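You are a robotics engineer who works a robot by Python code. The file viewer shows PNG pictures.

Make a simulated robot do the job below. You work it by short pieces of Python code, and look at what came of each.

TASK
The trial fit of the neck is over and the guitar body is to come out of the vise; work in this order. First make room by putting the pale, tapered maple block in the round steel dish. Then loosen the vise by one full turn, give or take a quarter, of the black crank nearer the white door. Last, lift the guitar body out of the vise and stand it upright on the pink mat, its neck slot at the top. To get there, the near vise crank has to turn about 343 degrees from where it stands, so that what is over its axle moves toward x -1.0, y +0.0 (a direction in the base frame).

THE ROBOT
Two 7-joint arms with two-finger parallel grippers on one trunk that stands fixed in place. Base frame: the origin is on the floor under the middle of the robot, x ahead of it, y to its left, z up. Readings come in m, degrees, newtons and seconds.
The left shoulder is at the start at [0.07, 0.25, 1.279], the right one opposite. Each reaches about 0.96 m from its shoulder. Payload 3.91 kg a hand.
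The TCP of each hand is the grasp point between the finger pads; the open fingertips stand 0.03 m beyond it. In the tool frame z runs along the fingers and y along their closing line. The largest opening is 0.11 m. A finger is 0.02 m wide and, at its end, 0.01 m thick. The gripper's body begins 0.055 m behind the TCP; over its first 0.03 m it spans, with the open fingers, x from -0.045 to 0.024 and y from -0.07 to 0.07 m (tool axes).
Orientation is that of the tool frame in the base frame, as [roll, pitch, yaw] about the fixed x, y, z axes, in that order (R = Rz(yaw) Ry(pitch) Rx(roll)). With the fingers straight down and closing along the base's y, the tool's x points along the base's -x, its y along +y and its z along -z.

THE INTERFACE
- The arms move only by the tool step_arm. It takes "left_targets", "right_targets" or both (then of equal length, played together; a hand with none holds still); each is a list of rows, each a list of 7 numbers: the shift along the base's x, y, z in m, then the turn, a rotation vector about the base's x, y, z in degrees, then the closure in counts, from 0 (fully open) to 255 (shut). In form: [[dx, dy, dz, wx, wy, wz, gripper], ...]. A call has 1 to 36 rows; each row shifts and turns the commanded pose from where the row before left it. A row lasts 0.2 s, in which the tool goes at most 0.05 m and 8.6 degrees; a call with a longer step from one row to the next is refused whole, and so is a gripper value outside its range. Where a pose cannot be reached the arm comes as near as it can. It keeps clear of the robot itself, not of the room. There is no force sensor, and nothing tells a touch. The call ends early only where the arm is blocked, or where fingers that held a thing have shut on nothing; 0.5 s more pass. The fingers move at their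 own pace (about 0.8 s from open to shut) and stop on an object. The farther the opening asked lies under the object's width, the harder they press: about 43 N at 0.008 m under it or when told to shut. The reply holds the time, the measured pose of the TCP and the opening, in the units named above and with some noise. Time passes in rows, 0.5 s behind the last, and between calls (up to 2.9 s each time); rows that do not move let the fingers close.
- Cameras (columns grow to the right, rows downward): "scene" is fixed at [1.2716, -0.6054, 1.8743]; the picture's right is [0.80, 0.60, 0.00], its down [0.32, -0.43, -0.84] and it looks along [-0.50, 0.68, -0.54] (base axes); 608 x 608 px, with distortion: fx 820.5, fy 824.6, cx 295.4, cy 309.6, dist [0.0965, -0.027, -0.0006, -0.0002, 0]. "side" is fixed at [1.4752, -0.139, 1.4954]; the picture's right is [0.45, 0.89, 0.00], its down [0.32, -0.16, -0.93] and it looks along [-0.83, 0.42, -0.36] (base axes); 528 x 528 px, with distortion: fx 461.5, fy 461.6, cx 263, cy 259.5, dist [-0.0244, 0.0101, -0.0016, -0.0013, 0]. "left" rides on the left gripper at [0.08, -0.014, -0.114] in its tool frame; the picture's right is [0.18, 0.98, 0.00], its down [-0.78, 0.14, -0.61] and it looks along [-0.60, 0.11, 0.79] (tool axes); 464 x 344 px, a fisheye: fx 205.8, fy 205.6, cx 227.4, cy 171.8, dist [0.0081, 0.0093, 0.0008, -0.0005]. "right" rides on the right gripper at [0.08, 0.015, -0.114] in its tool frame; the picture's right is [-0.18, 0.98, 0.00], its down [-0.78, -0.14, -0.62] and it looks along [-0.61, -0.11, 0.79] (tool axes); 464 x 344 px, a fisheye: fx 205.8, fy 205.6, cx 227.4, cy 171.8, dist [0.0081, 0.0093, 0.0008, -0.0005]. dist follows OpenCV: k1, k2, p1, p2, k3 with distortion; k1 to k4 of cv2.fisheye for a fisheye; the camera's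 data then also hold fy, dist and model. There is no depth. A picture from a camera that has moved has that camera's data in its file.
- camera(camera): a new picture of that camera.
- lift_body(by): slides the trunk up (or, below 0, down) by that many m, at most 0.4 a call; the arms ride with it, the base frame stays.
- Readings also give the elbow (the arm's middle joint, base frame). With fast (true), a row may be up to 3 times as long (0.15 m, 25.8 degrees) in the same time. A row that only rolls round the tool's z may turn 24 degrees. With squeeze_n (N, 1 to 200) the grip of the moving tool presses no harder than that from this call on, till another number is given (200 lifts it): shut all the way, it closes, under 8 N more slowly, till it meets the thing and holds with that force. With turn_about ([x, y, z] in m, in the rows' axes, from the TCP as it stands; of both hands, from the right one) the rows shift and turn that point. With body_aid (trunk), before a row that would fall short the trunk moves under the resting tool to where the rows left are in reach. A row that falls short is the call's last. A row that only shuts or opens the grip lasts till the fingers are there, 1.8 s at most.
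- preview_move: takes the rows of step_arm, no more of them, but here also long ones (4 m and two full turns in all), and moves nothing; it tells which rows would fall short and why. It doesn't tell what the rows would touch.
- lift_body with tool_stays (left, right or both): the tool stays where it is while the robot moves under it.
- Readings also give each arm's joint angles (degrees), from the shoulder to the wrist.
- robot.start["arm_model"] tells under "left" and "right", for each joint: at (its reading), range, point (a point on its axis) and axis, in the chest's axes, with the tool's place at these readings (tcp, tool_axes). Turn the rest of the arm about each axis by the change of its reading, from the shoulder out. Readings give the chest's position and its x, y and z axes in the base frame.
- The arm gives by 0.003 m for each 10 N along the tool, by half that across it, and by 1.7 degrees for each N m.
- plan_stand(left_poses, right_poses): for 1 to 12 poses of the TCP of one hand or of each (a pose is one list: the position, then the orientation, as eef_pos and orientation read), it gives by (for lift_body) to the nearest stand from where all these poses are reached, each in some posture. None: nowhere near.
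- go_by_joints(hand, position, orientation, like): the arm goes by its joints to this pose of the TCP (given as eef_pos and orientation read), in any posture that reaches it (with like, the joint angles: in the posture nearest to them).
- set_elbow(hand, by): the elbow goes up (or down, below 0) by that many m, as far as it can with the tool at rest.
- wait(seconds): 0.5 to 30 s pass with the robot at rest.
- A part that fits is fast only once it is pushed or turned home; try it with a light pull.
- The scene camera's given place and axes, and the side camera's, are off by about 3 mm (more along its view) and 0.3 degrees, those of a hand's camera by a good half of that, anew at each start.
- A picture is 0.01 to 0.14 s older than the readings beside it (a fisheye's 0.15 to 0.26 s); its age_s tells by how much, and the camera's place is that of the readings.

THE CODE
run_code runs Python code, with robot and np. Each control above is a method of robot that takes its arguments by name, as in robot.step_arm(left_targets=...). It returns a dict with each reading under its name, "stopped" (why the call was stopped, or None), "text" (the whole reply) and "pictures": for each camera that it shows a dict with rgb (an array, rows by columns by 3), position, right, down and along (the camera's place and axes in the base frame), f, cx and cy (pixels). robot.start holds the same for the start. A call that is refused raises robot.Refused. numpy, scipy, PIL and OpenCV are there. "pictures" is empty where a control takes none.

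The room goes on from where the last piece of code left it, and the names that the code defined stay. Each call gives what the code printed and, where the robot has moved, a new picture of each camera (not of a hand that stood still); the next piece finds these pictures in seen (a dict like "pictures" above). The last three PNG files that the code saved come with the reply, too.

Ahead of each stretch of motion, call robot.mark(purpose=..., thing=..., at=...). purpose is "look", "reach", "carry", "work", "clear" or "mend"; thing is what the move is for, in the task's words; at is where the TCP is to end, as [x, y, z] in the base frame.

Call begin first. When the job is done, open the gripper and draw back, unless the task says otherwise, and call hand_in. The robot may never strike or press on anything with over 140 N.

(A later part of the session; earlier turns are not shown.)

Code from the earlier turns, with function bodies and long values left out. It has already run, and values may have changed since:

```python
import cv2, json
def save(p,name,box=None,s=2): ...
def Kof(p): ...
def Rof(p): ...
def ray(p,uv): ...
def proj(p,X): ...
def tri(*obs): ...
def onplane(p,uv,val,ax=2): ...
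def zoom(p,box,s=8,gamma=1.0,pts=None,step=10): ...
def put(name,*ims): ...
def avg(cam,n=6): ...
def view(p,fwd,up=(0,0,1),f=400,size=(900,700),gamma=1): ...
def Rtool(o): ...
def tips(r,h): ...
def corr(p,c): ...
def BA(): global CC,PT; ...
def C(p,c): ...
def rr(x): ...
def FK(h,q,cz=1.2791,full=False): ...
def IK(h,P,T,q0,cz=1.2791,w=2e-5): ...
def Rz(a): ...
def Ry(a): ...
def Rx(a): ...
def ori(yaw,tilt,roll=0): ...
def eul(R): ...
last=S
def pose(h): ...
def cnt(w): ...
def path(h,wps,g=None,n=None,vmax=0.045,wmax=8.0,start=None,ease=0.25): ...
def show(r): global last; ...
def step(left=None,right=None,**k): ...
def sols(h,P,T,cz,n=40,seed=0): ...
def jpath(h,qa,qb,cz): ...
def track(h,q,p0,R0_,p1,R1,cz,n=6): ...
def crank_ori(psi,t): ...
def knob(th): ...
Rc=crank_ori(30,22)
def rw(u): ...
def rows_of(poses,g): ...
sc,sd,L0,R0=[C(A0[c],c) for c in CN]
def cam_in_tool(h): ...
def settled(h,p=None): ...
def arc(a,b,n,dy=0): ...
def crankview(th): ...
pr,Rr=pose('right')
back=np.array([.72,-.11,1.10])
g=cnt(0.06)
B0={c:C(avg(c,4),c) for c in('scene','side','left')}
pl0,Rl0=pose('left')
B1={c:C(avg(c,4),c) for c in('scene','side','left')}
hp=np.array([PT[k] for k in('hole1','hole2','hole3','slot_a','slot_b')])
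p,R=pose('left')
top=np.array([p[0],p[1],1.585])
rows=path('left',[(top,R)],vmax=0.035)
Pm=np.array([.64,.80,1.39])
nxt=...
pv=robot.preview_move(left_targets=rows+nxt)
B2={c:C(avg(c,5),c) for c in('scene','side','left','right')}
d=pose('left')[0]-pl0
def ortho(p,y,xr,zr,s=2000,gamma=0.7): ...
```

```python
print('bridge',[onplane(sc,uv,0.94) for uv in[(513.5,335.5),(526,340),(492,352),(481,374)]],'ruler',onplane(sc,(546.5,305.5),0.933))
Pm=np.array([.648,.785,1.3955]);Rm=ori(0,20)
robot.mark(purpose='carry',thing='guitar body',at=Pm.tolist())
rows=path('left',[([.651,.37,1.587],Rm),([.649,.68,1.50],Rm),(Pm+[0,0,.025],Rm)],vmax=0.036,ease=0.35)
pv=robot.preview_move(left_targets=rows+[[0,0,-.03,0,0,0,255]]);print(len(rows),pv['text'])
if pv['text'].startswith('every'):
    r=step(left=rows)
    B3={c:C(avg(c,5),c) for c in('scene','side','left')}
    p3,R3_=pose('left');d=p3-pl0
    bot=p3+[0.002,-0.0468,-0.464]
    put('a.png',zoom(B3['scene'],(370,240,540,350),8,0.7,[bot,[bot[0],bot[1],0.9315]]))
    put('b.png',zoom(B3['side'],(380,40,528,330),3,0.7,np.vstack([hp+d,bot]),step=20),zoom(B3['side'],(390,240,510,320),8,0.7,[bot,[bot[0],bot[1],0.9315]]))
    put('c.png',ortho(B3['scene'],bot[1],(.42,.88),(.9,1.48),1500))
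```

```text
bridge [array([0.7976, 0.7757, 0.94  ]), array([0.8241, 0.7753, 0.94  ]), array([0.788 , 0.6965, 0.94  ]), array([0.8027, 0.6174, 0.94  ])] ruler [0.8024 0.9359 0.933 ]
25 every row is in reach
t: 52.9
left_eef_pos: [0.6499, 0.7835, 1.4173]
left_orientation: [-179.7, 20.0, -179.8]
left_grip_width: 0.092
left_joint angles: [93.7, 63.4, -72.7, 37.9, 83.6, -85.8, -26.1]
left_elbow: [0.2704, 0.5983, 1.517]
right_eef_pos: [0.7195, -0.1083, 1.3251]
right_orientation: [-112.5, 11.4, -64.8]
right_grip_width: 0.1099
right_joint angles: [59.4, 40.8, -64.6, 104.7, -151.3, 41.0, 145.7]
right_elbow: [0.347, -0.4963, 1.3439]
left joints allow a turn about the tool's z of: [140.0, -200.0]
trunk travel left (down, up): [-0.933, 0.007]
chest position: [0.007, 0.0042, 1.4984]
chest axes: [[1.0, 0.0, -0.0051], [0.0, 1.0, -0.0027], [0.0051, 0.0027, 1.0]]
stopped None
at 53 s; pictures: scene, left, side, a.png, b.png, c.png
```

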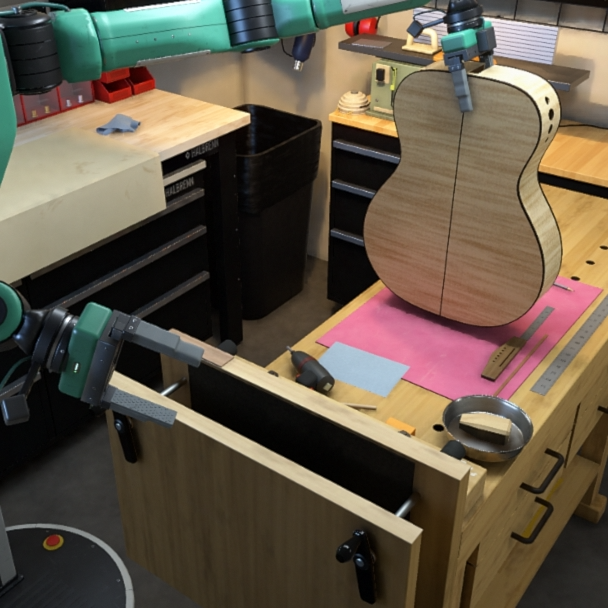

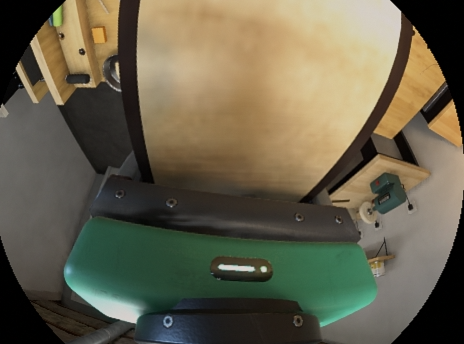

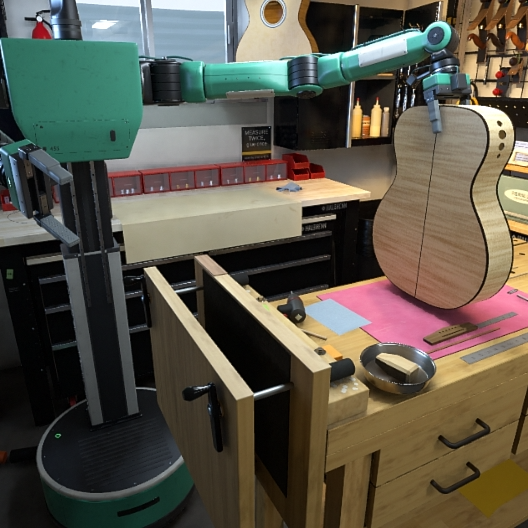

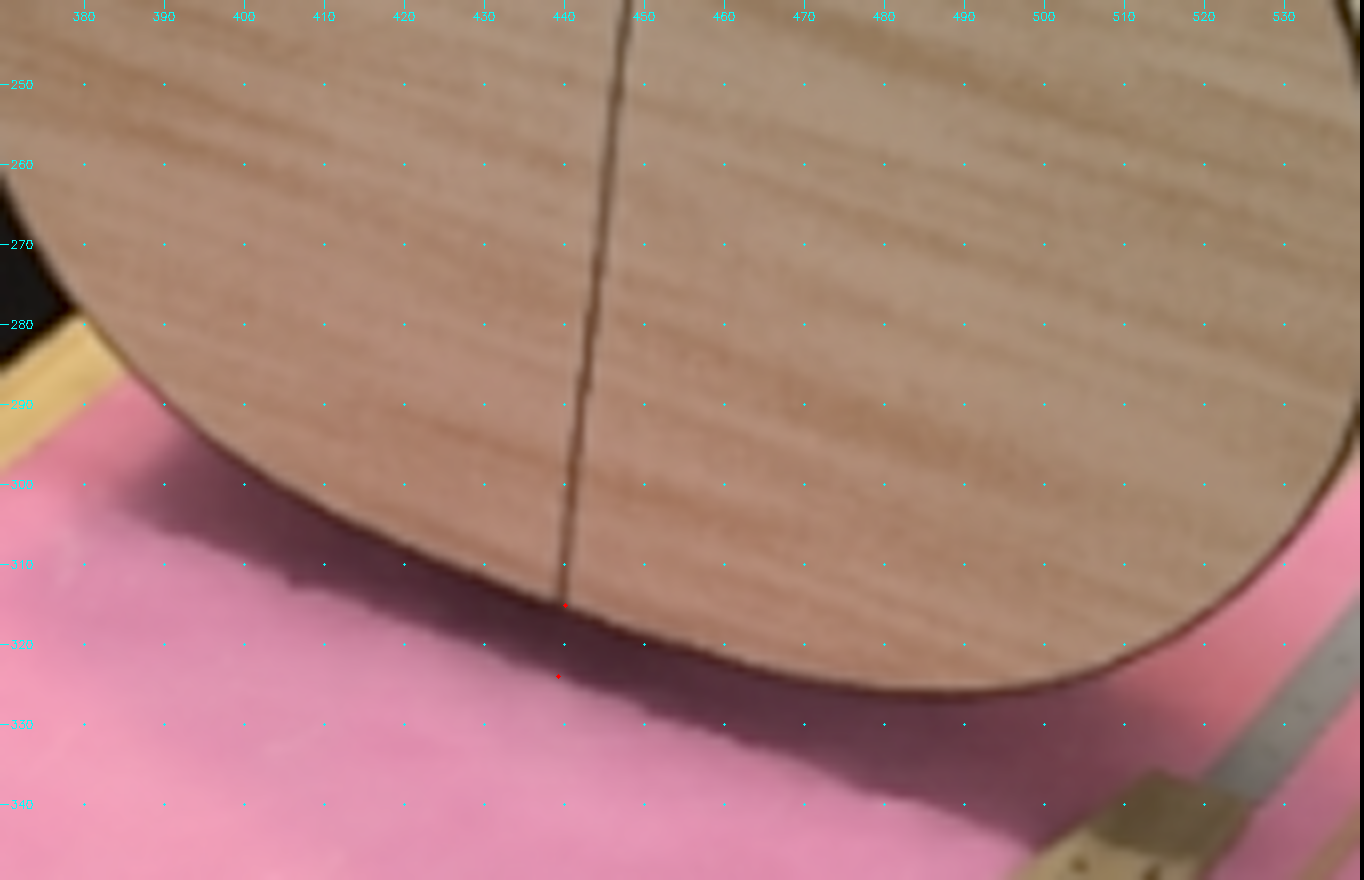

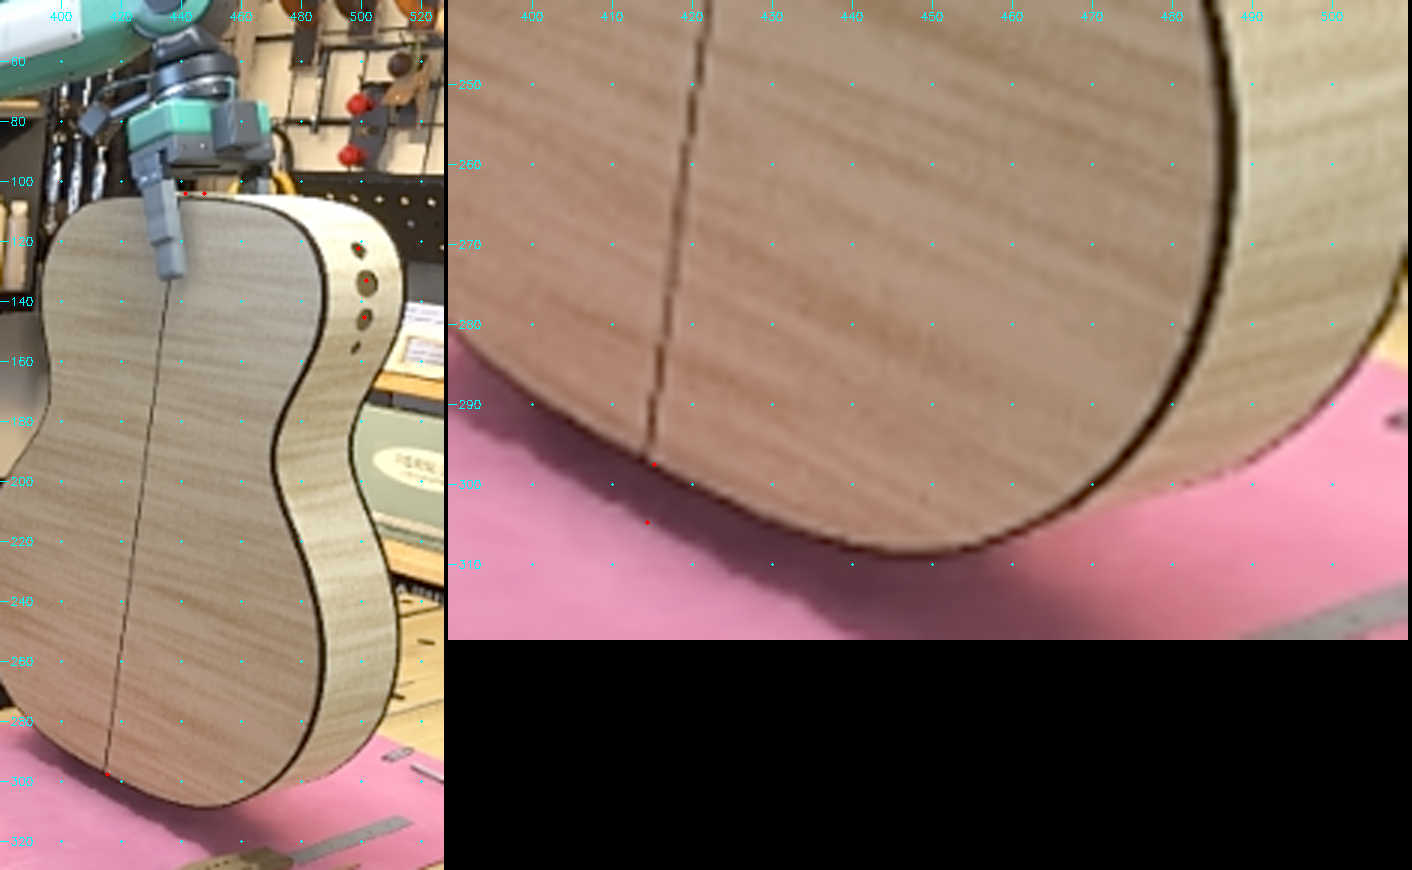

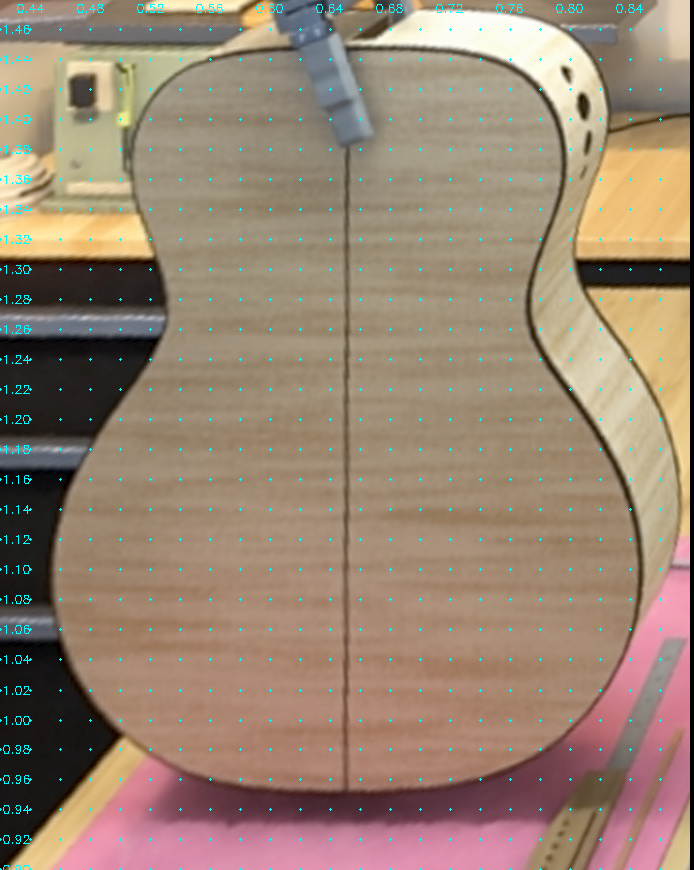

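```python
r=step(left=[[0,0,dz,0,0,0,255] for dz in(-.007,-.007,-.005,-.003,-.002)])
B4={c:C(avg(c,5),c) for c in('scene','side','left')}
p4,_=pose('left');print(p4-p3,settled('left')[0])
pts=[[bot[0]-.001,bot[1],z] for z in(0.9315,bot[2]-0.024)]
put('a.png',zoom(B4['scene'],(400,295,500,345),8,0.7,pts),zoom(B4['side'],(385,280,460,325),8,0.7,pts))
print(np.abs(B4['left']['rgb'][20:170,150:290].astype(int)-B3['left']['rgb'][20:170,150:290]).mean())
```

```text
t: 54.2
left_eef_pos: [0.6513, 0.7825, 1.3945]
left_orientation: [-179.8, 19.9, -179.9]
left_grip_width: 0.092
left_joint angles: [92.5, 64.3, -75.9, 39.1, 86.6, -82.9, -25.8]
left_elbow: [0.262, 0.6012, 1.5089]
right_eef_pos: [0.7192, -0.1101, 1.3259]
right_orientation: [-112.4, 11.4, -64.8]
right_grip_width: 0.1099
right_joint angles: [59.5, 40.8, -64.6, 104.7, -151.3, 41.0, 145.7]
right_elbow: [0.347, -0.4963, 1.3439]
left joints allow a turn about the tool's z of: [140.0, -200.0]
trunk travel left (down, up): [-0.933, 0.007]
chest position: [0.0067, 0.0042, 1.4978]
chest axes: [[1.0, 0.0, -0.0047], [0.0, 1.0, -0.0022], [0.0047, 0.0022, 1.0]]
stopped None
[ 0.0014 -0.001  -0.0228] [0.64771592 0.78383763 1.39441469]
2.580952380952381
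at 54 s; pictures: scene, left, side, a.png
```

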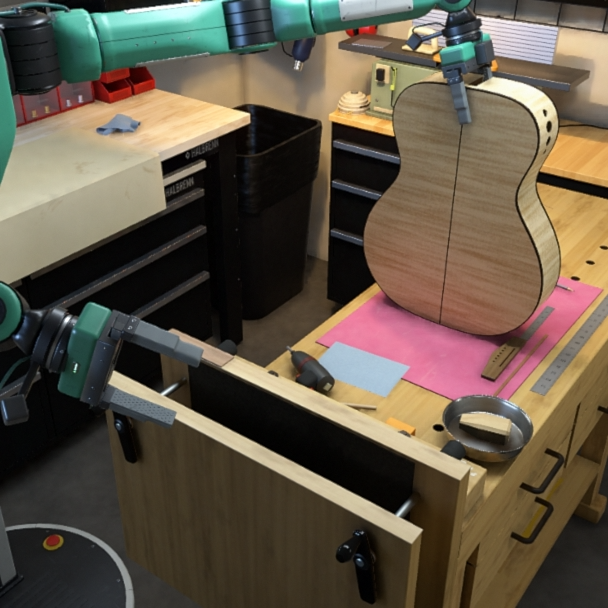

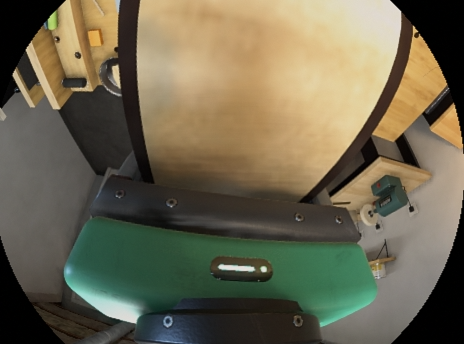

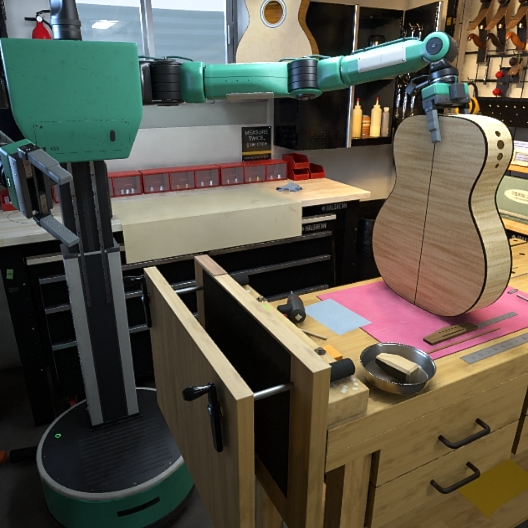

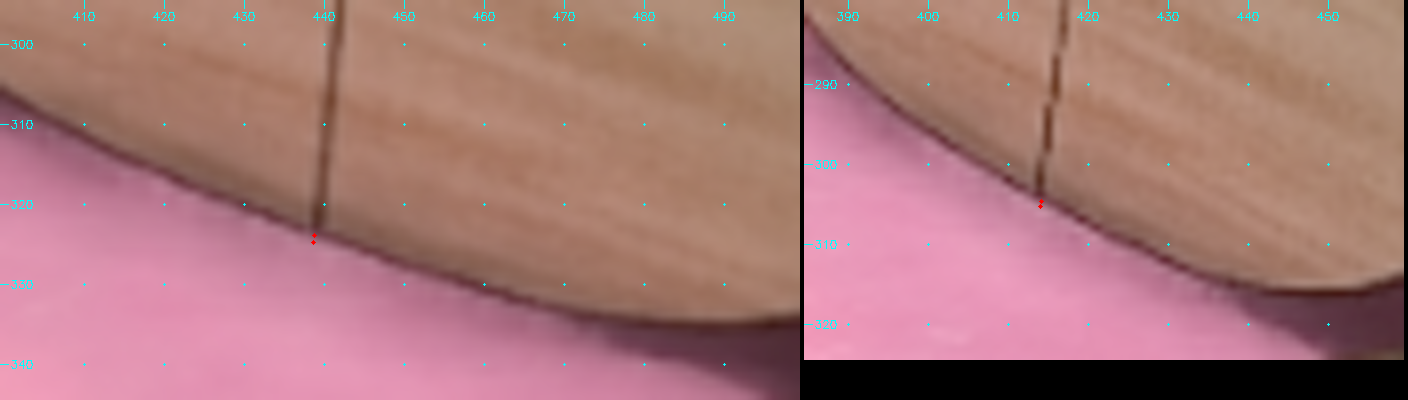

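```python
end=np.array([.50,.68,1.54])
robot.mark(purpose='clear',thing='guitar body',at=end.tolist())
r=step(left=[[0,0,0,0,0,0,cnt(0.094)],[0,0,0,0,0,0,0]])
B5={c:C(avg(c,4),c) for c in('scene','side','left')}
d=p4-pl0
put('a.png',zoom(B4['side'],(360,60,528,330),3,0.7,hp+d,step=20),zoom(B5['side'],(360,60,528,330),3,0.7,hp+d,step=20))
```

```text
t: 55.8
left_eef_pos: [0.6505, 0.7847, 1.3939]
left_orientation: [-179.7, 19.8, -179.9]
left_grip_width: 0.1099
left_joint angles: [92.3, 63.8, -75.8, 37.9, 86.7, -82.8, -26.5]
left_elbow: [0.2643, 0.6026, 1.5092]
right_eef_pos: [0.7191, -0.1102, 1.3259]
right_orientation: [-112.4, 11.4, -64.8]
right_grip_width: 0.1099
right_joint angles: [59.5, 40.6, -64.6, 104.5, -151.3, 41.0, 145.6]
right_elbow: [0.3462, -0.4959, 1.3425]
left joints allow a turn about the tool's z of: [140.0, -200.0]
trunk travel left (down, up): [-0.933, 0.007]
chest position: [0.0062, 0.0027, 1.4975]
chest axes: [[1.0, 0.0, -0.004], [0.0, 1.0, -0.0015], [0.004, 0.0015, 1.0]]
stopped None
at 56 s; pictures: scene, left, side, a.png
```

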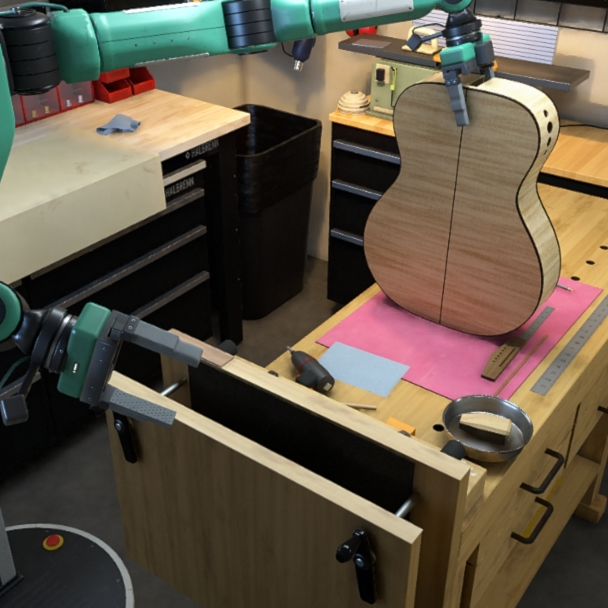

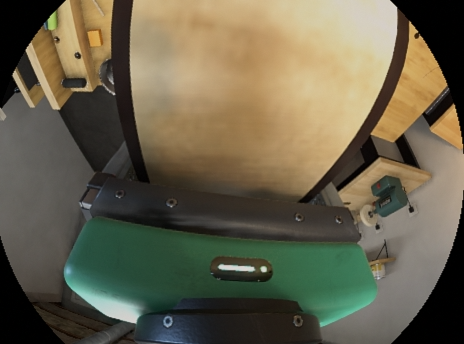

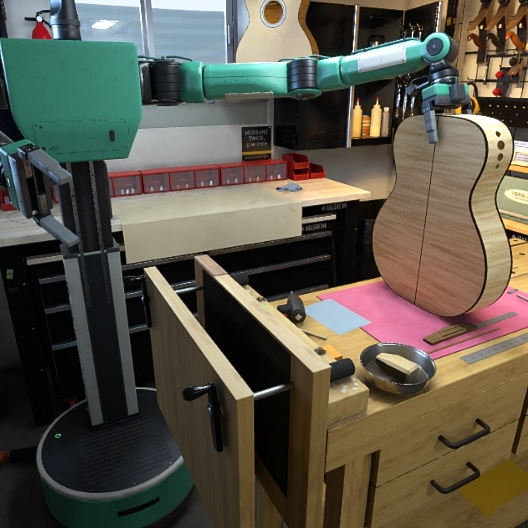

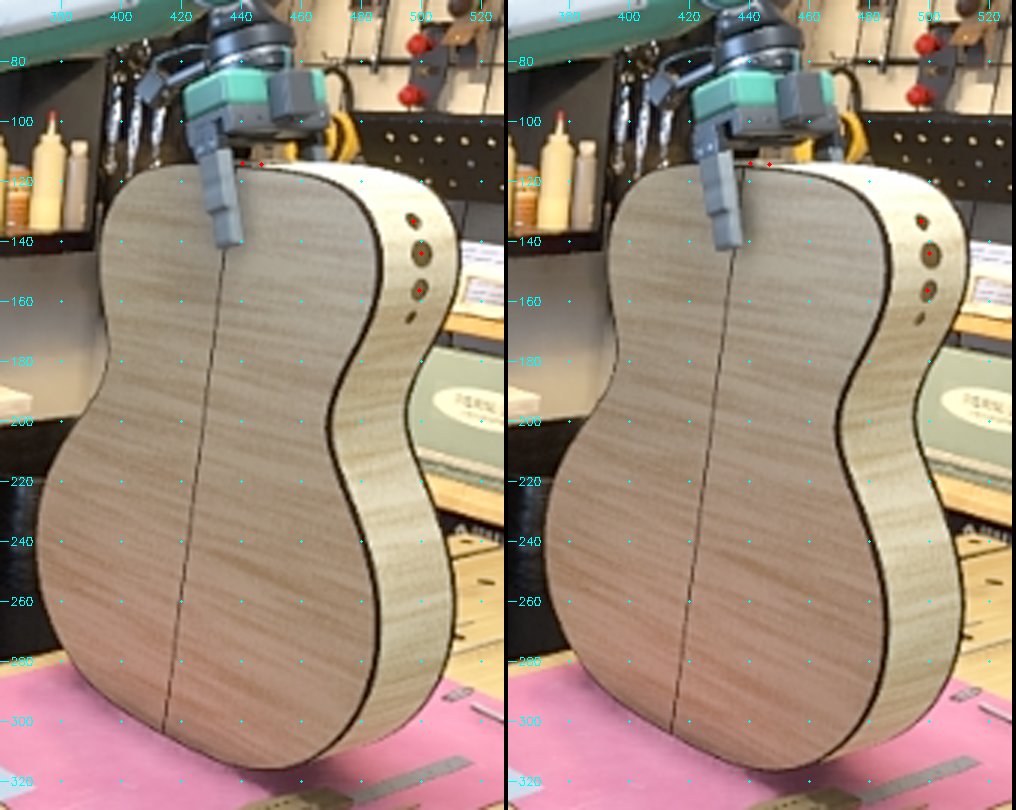

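```python
p,R=pose('left')
rows=path('left',[(p-0.105*Rm[:,2]+[0,-0.001,0],R),(end,R)],vmax=0.035,g=0)
pv=robot.preview_move(left_targets=rows);print(pv['text'],np.cumsum(np.array(rows)[:,:3],0).round(3))
if pv['text'].startswith('every'):
    r=step(left=rows)
    B6={c:C(avg(c,5),c) for c in('scene','side','left')}
    put('a.png',zoom(sc,(300,220,608,608),2,0.8,step=40),zoom(B6['scene'],(300,220,608,608),2,0.8,step=40))
    put('b.png',zoom(B6['side'],(340,60,528,410),3,0.8,hp+d,step=20))
    hb=tri((B6['scene'],(359,561.7)),(B6['side'],(208.8,409)))[0];kb=tri((B6['scene'],(343.3,553)),(B6['side'],(188.8,393.3)))[0]
    print('turned',360+np.degrees(np.arctan2(hb[0]-kb[0],kb[2]-hb[2]))-17.3)
```

```text
every row is in reach [[-0.003 -0.     0.015]
 [-0.008 -0.     0.038]
 [-0.017 -0.     0.066]
 [-0.029 -0.001  0.09 ]
 [-0.042 -0.002  0.105]
 [-0.059 -0.011  0.118]
 [-0.078 -0.027  0.129]
 [-0.099 -0.048  0.138]
 [-0.121 -0.073  0.144]
 [-0.139 -0.092  0.146]
 [-0.15  -0.105  0.146]]
t: 58.5
left_eef_pos: [0.5014, 0.6808, 1.5411]
left_orientation: [-179.8, 19.9, -179.8]
left_grip_width: 0.1099
left_joint angles: [105.1, 84.5, -71.7, 82.9, 87.8, -103.3, -1.9]
left_elbow: [0.1201, 0.6425, 1.5193]
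right_eef_pos: [0.7193, -0.11, 1.3259]
right_orientation: [-112.4, 11.4, -64.8]
right_grip_width: 0.1099
right_joint angles: [59.6, 40.5, -64.7, 104.3, -151.1, 41.0, 145.5]
right_elbow: [0.3479, -0.4962, 1.3453]
left joints allow a turn about the tool's z of: [170.0, -170.0]
trunk travel left (down, up): [-0.933, 0.007]
chest position: [0.0058, 0.0021, 1.4978]
chest axes: [[1.0, 0.0, -0.0035], [0.0, 1.0, -0.0014], [0.0035, 0.0014, 1.0]]
stopped None
turned 354.1914390881133
at 59 s; pictures: scene, left, side, a.png, b.png
```

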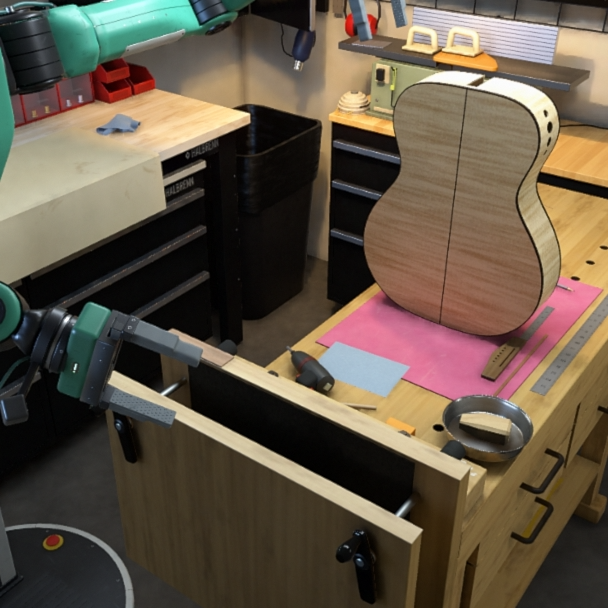

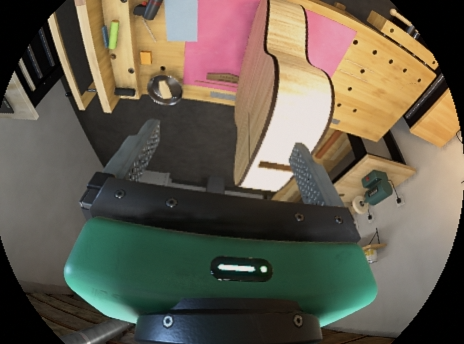

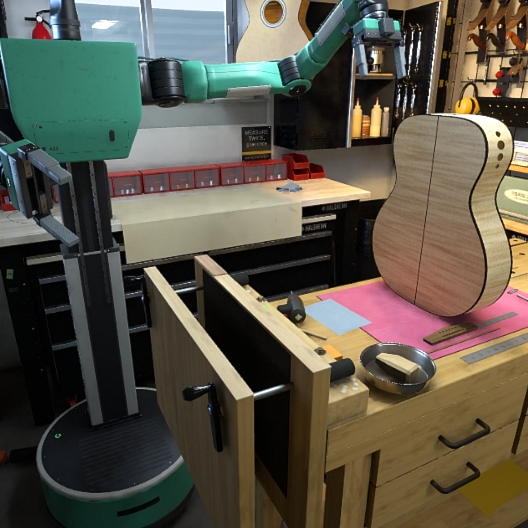

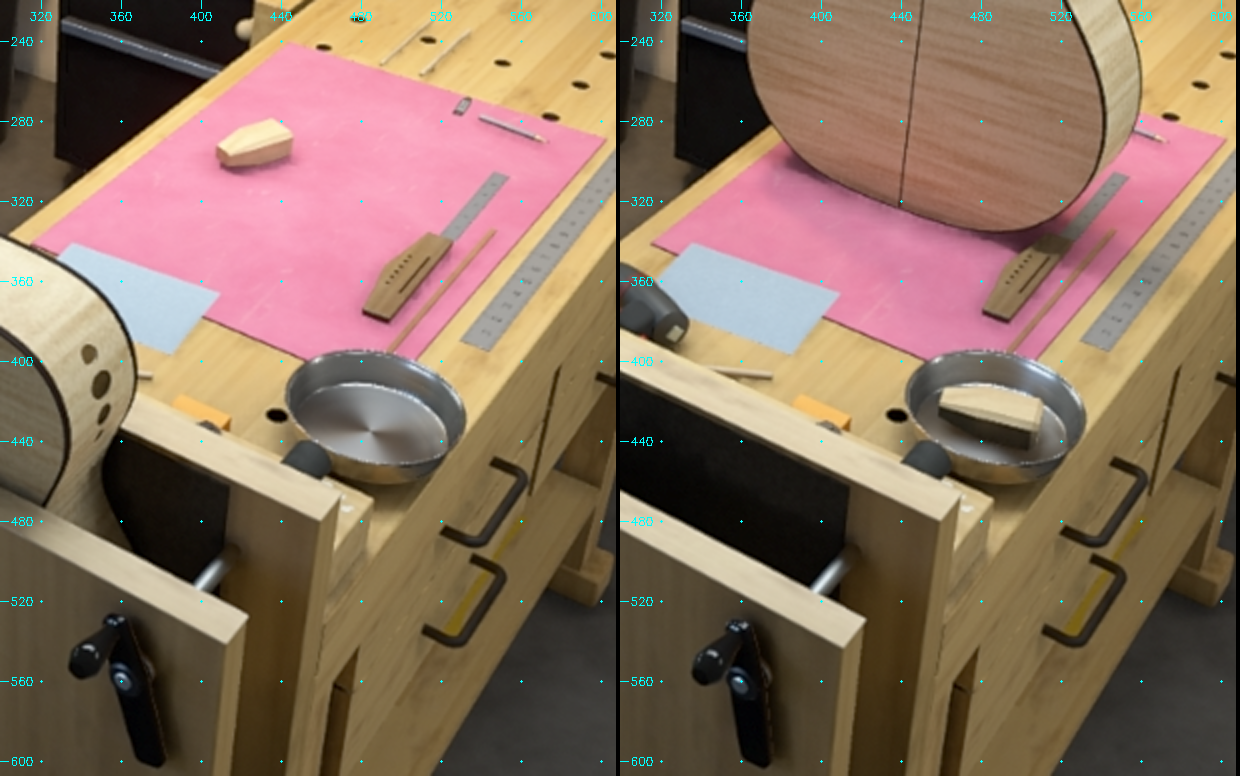

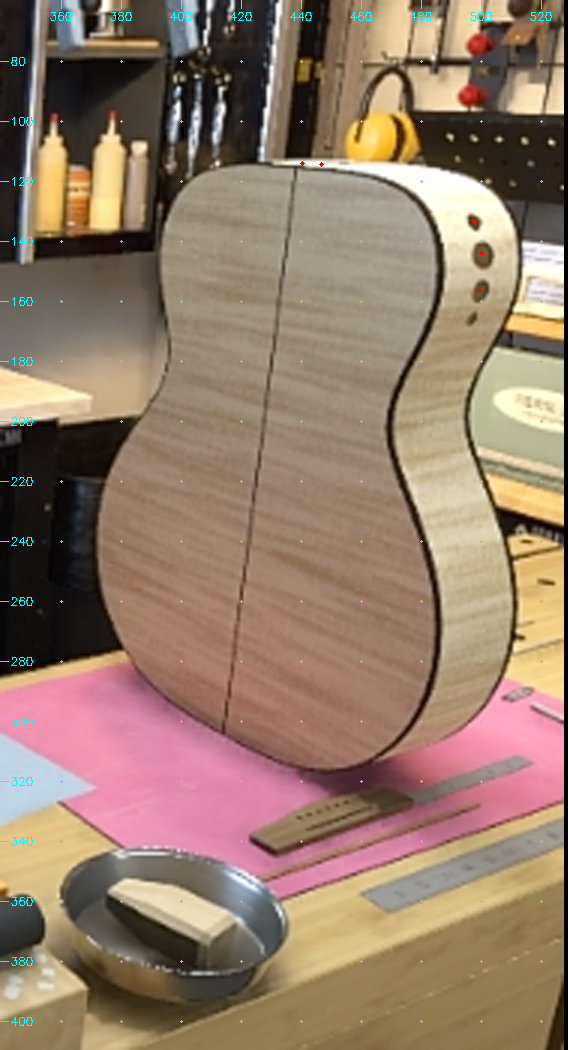

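Request:
hand_in()

```text
Handed in.
```

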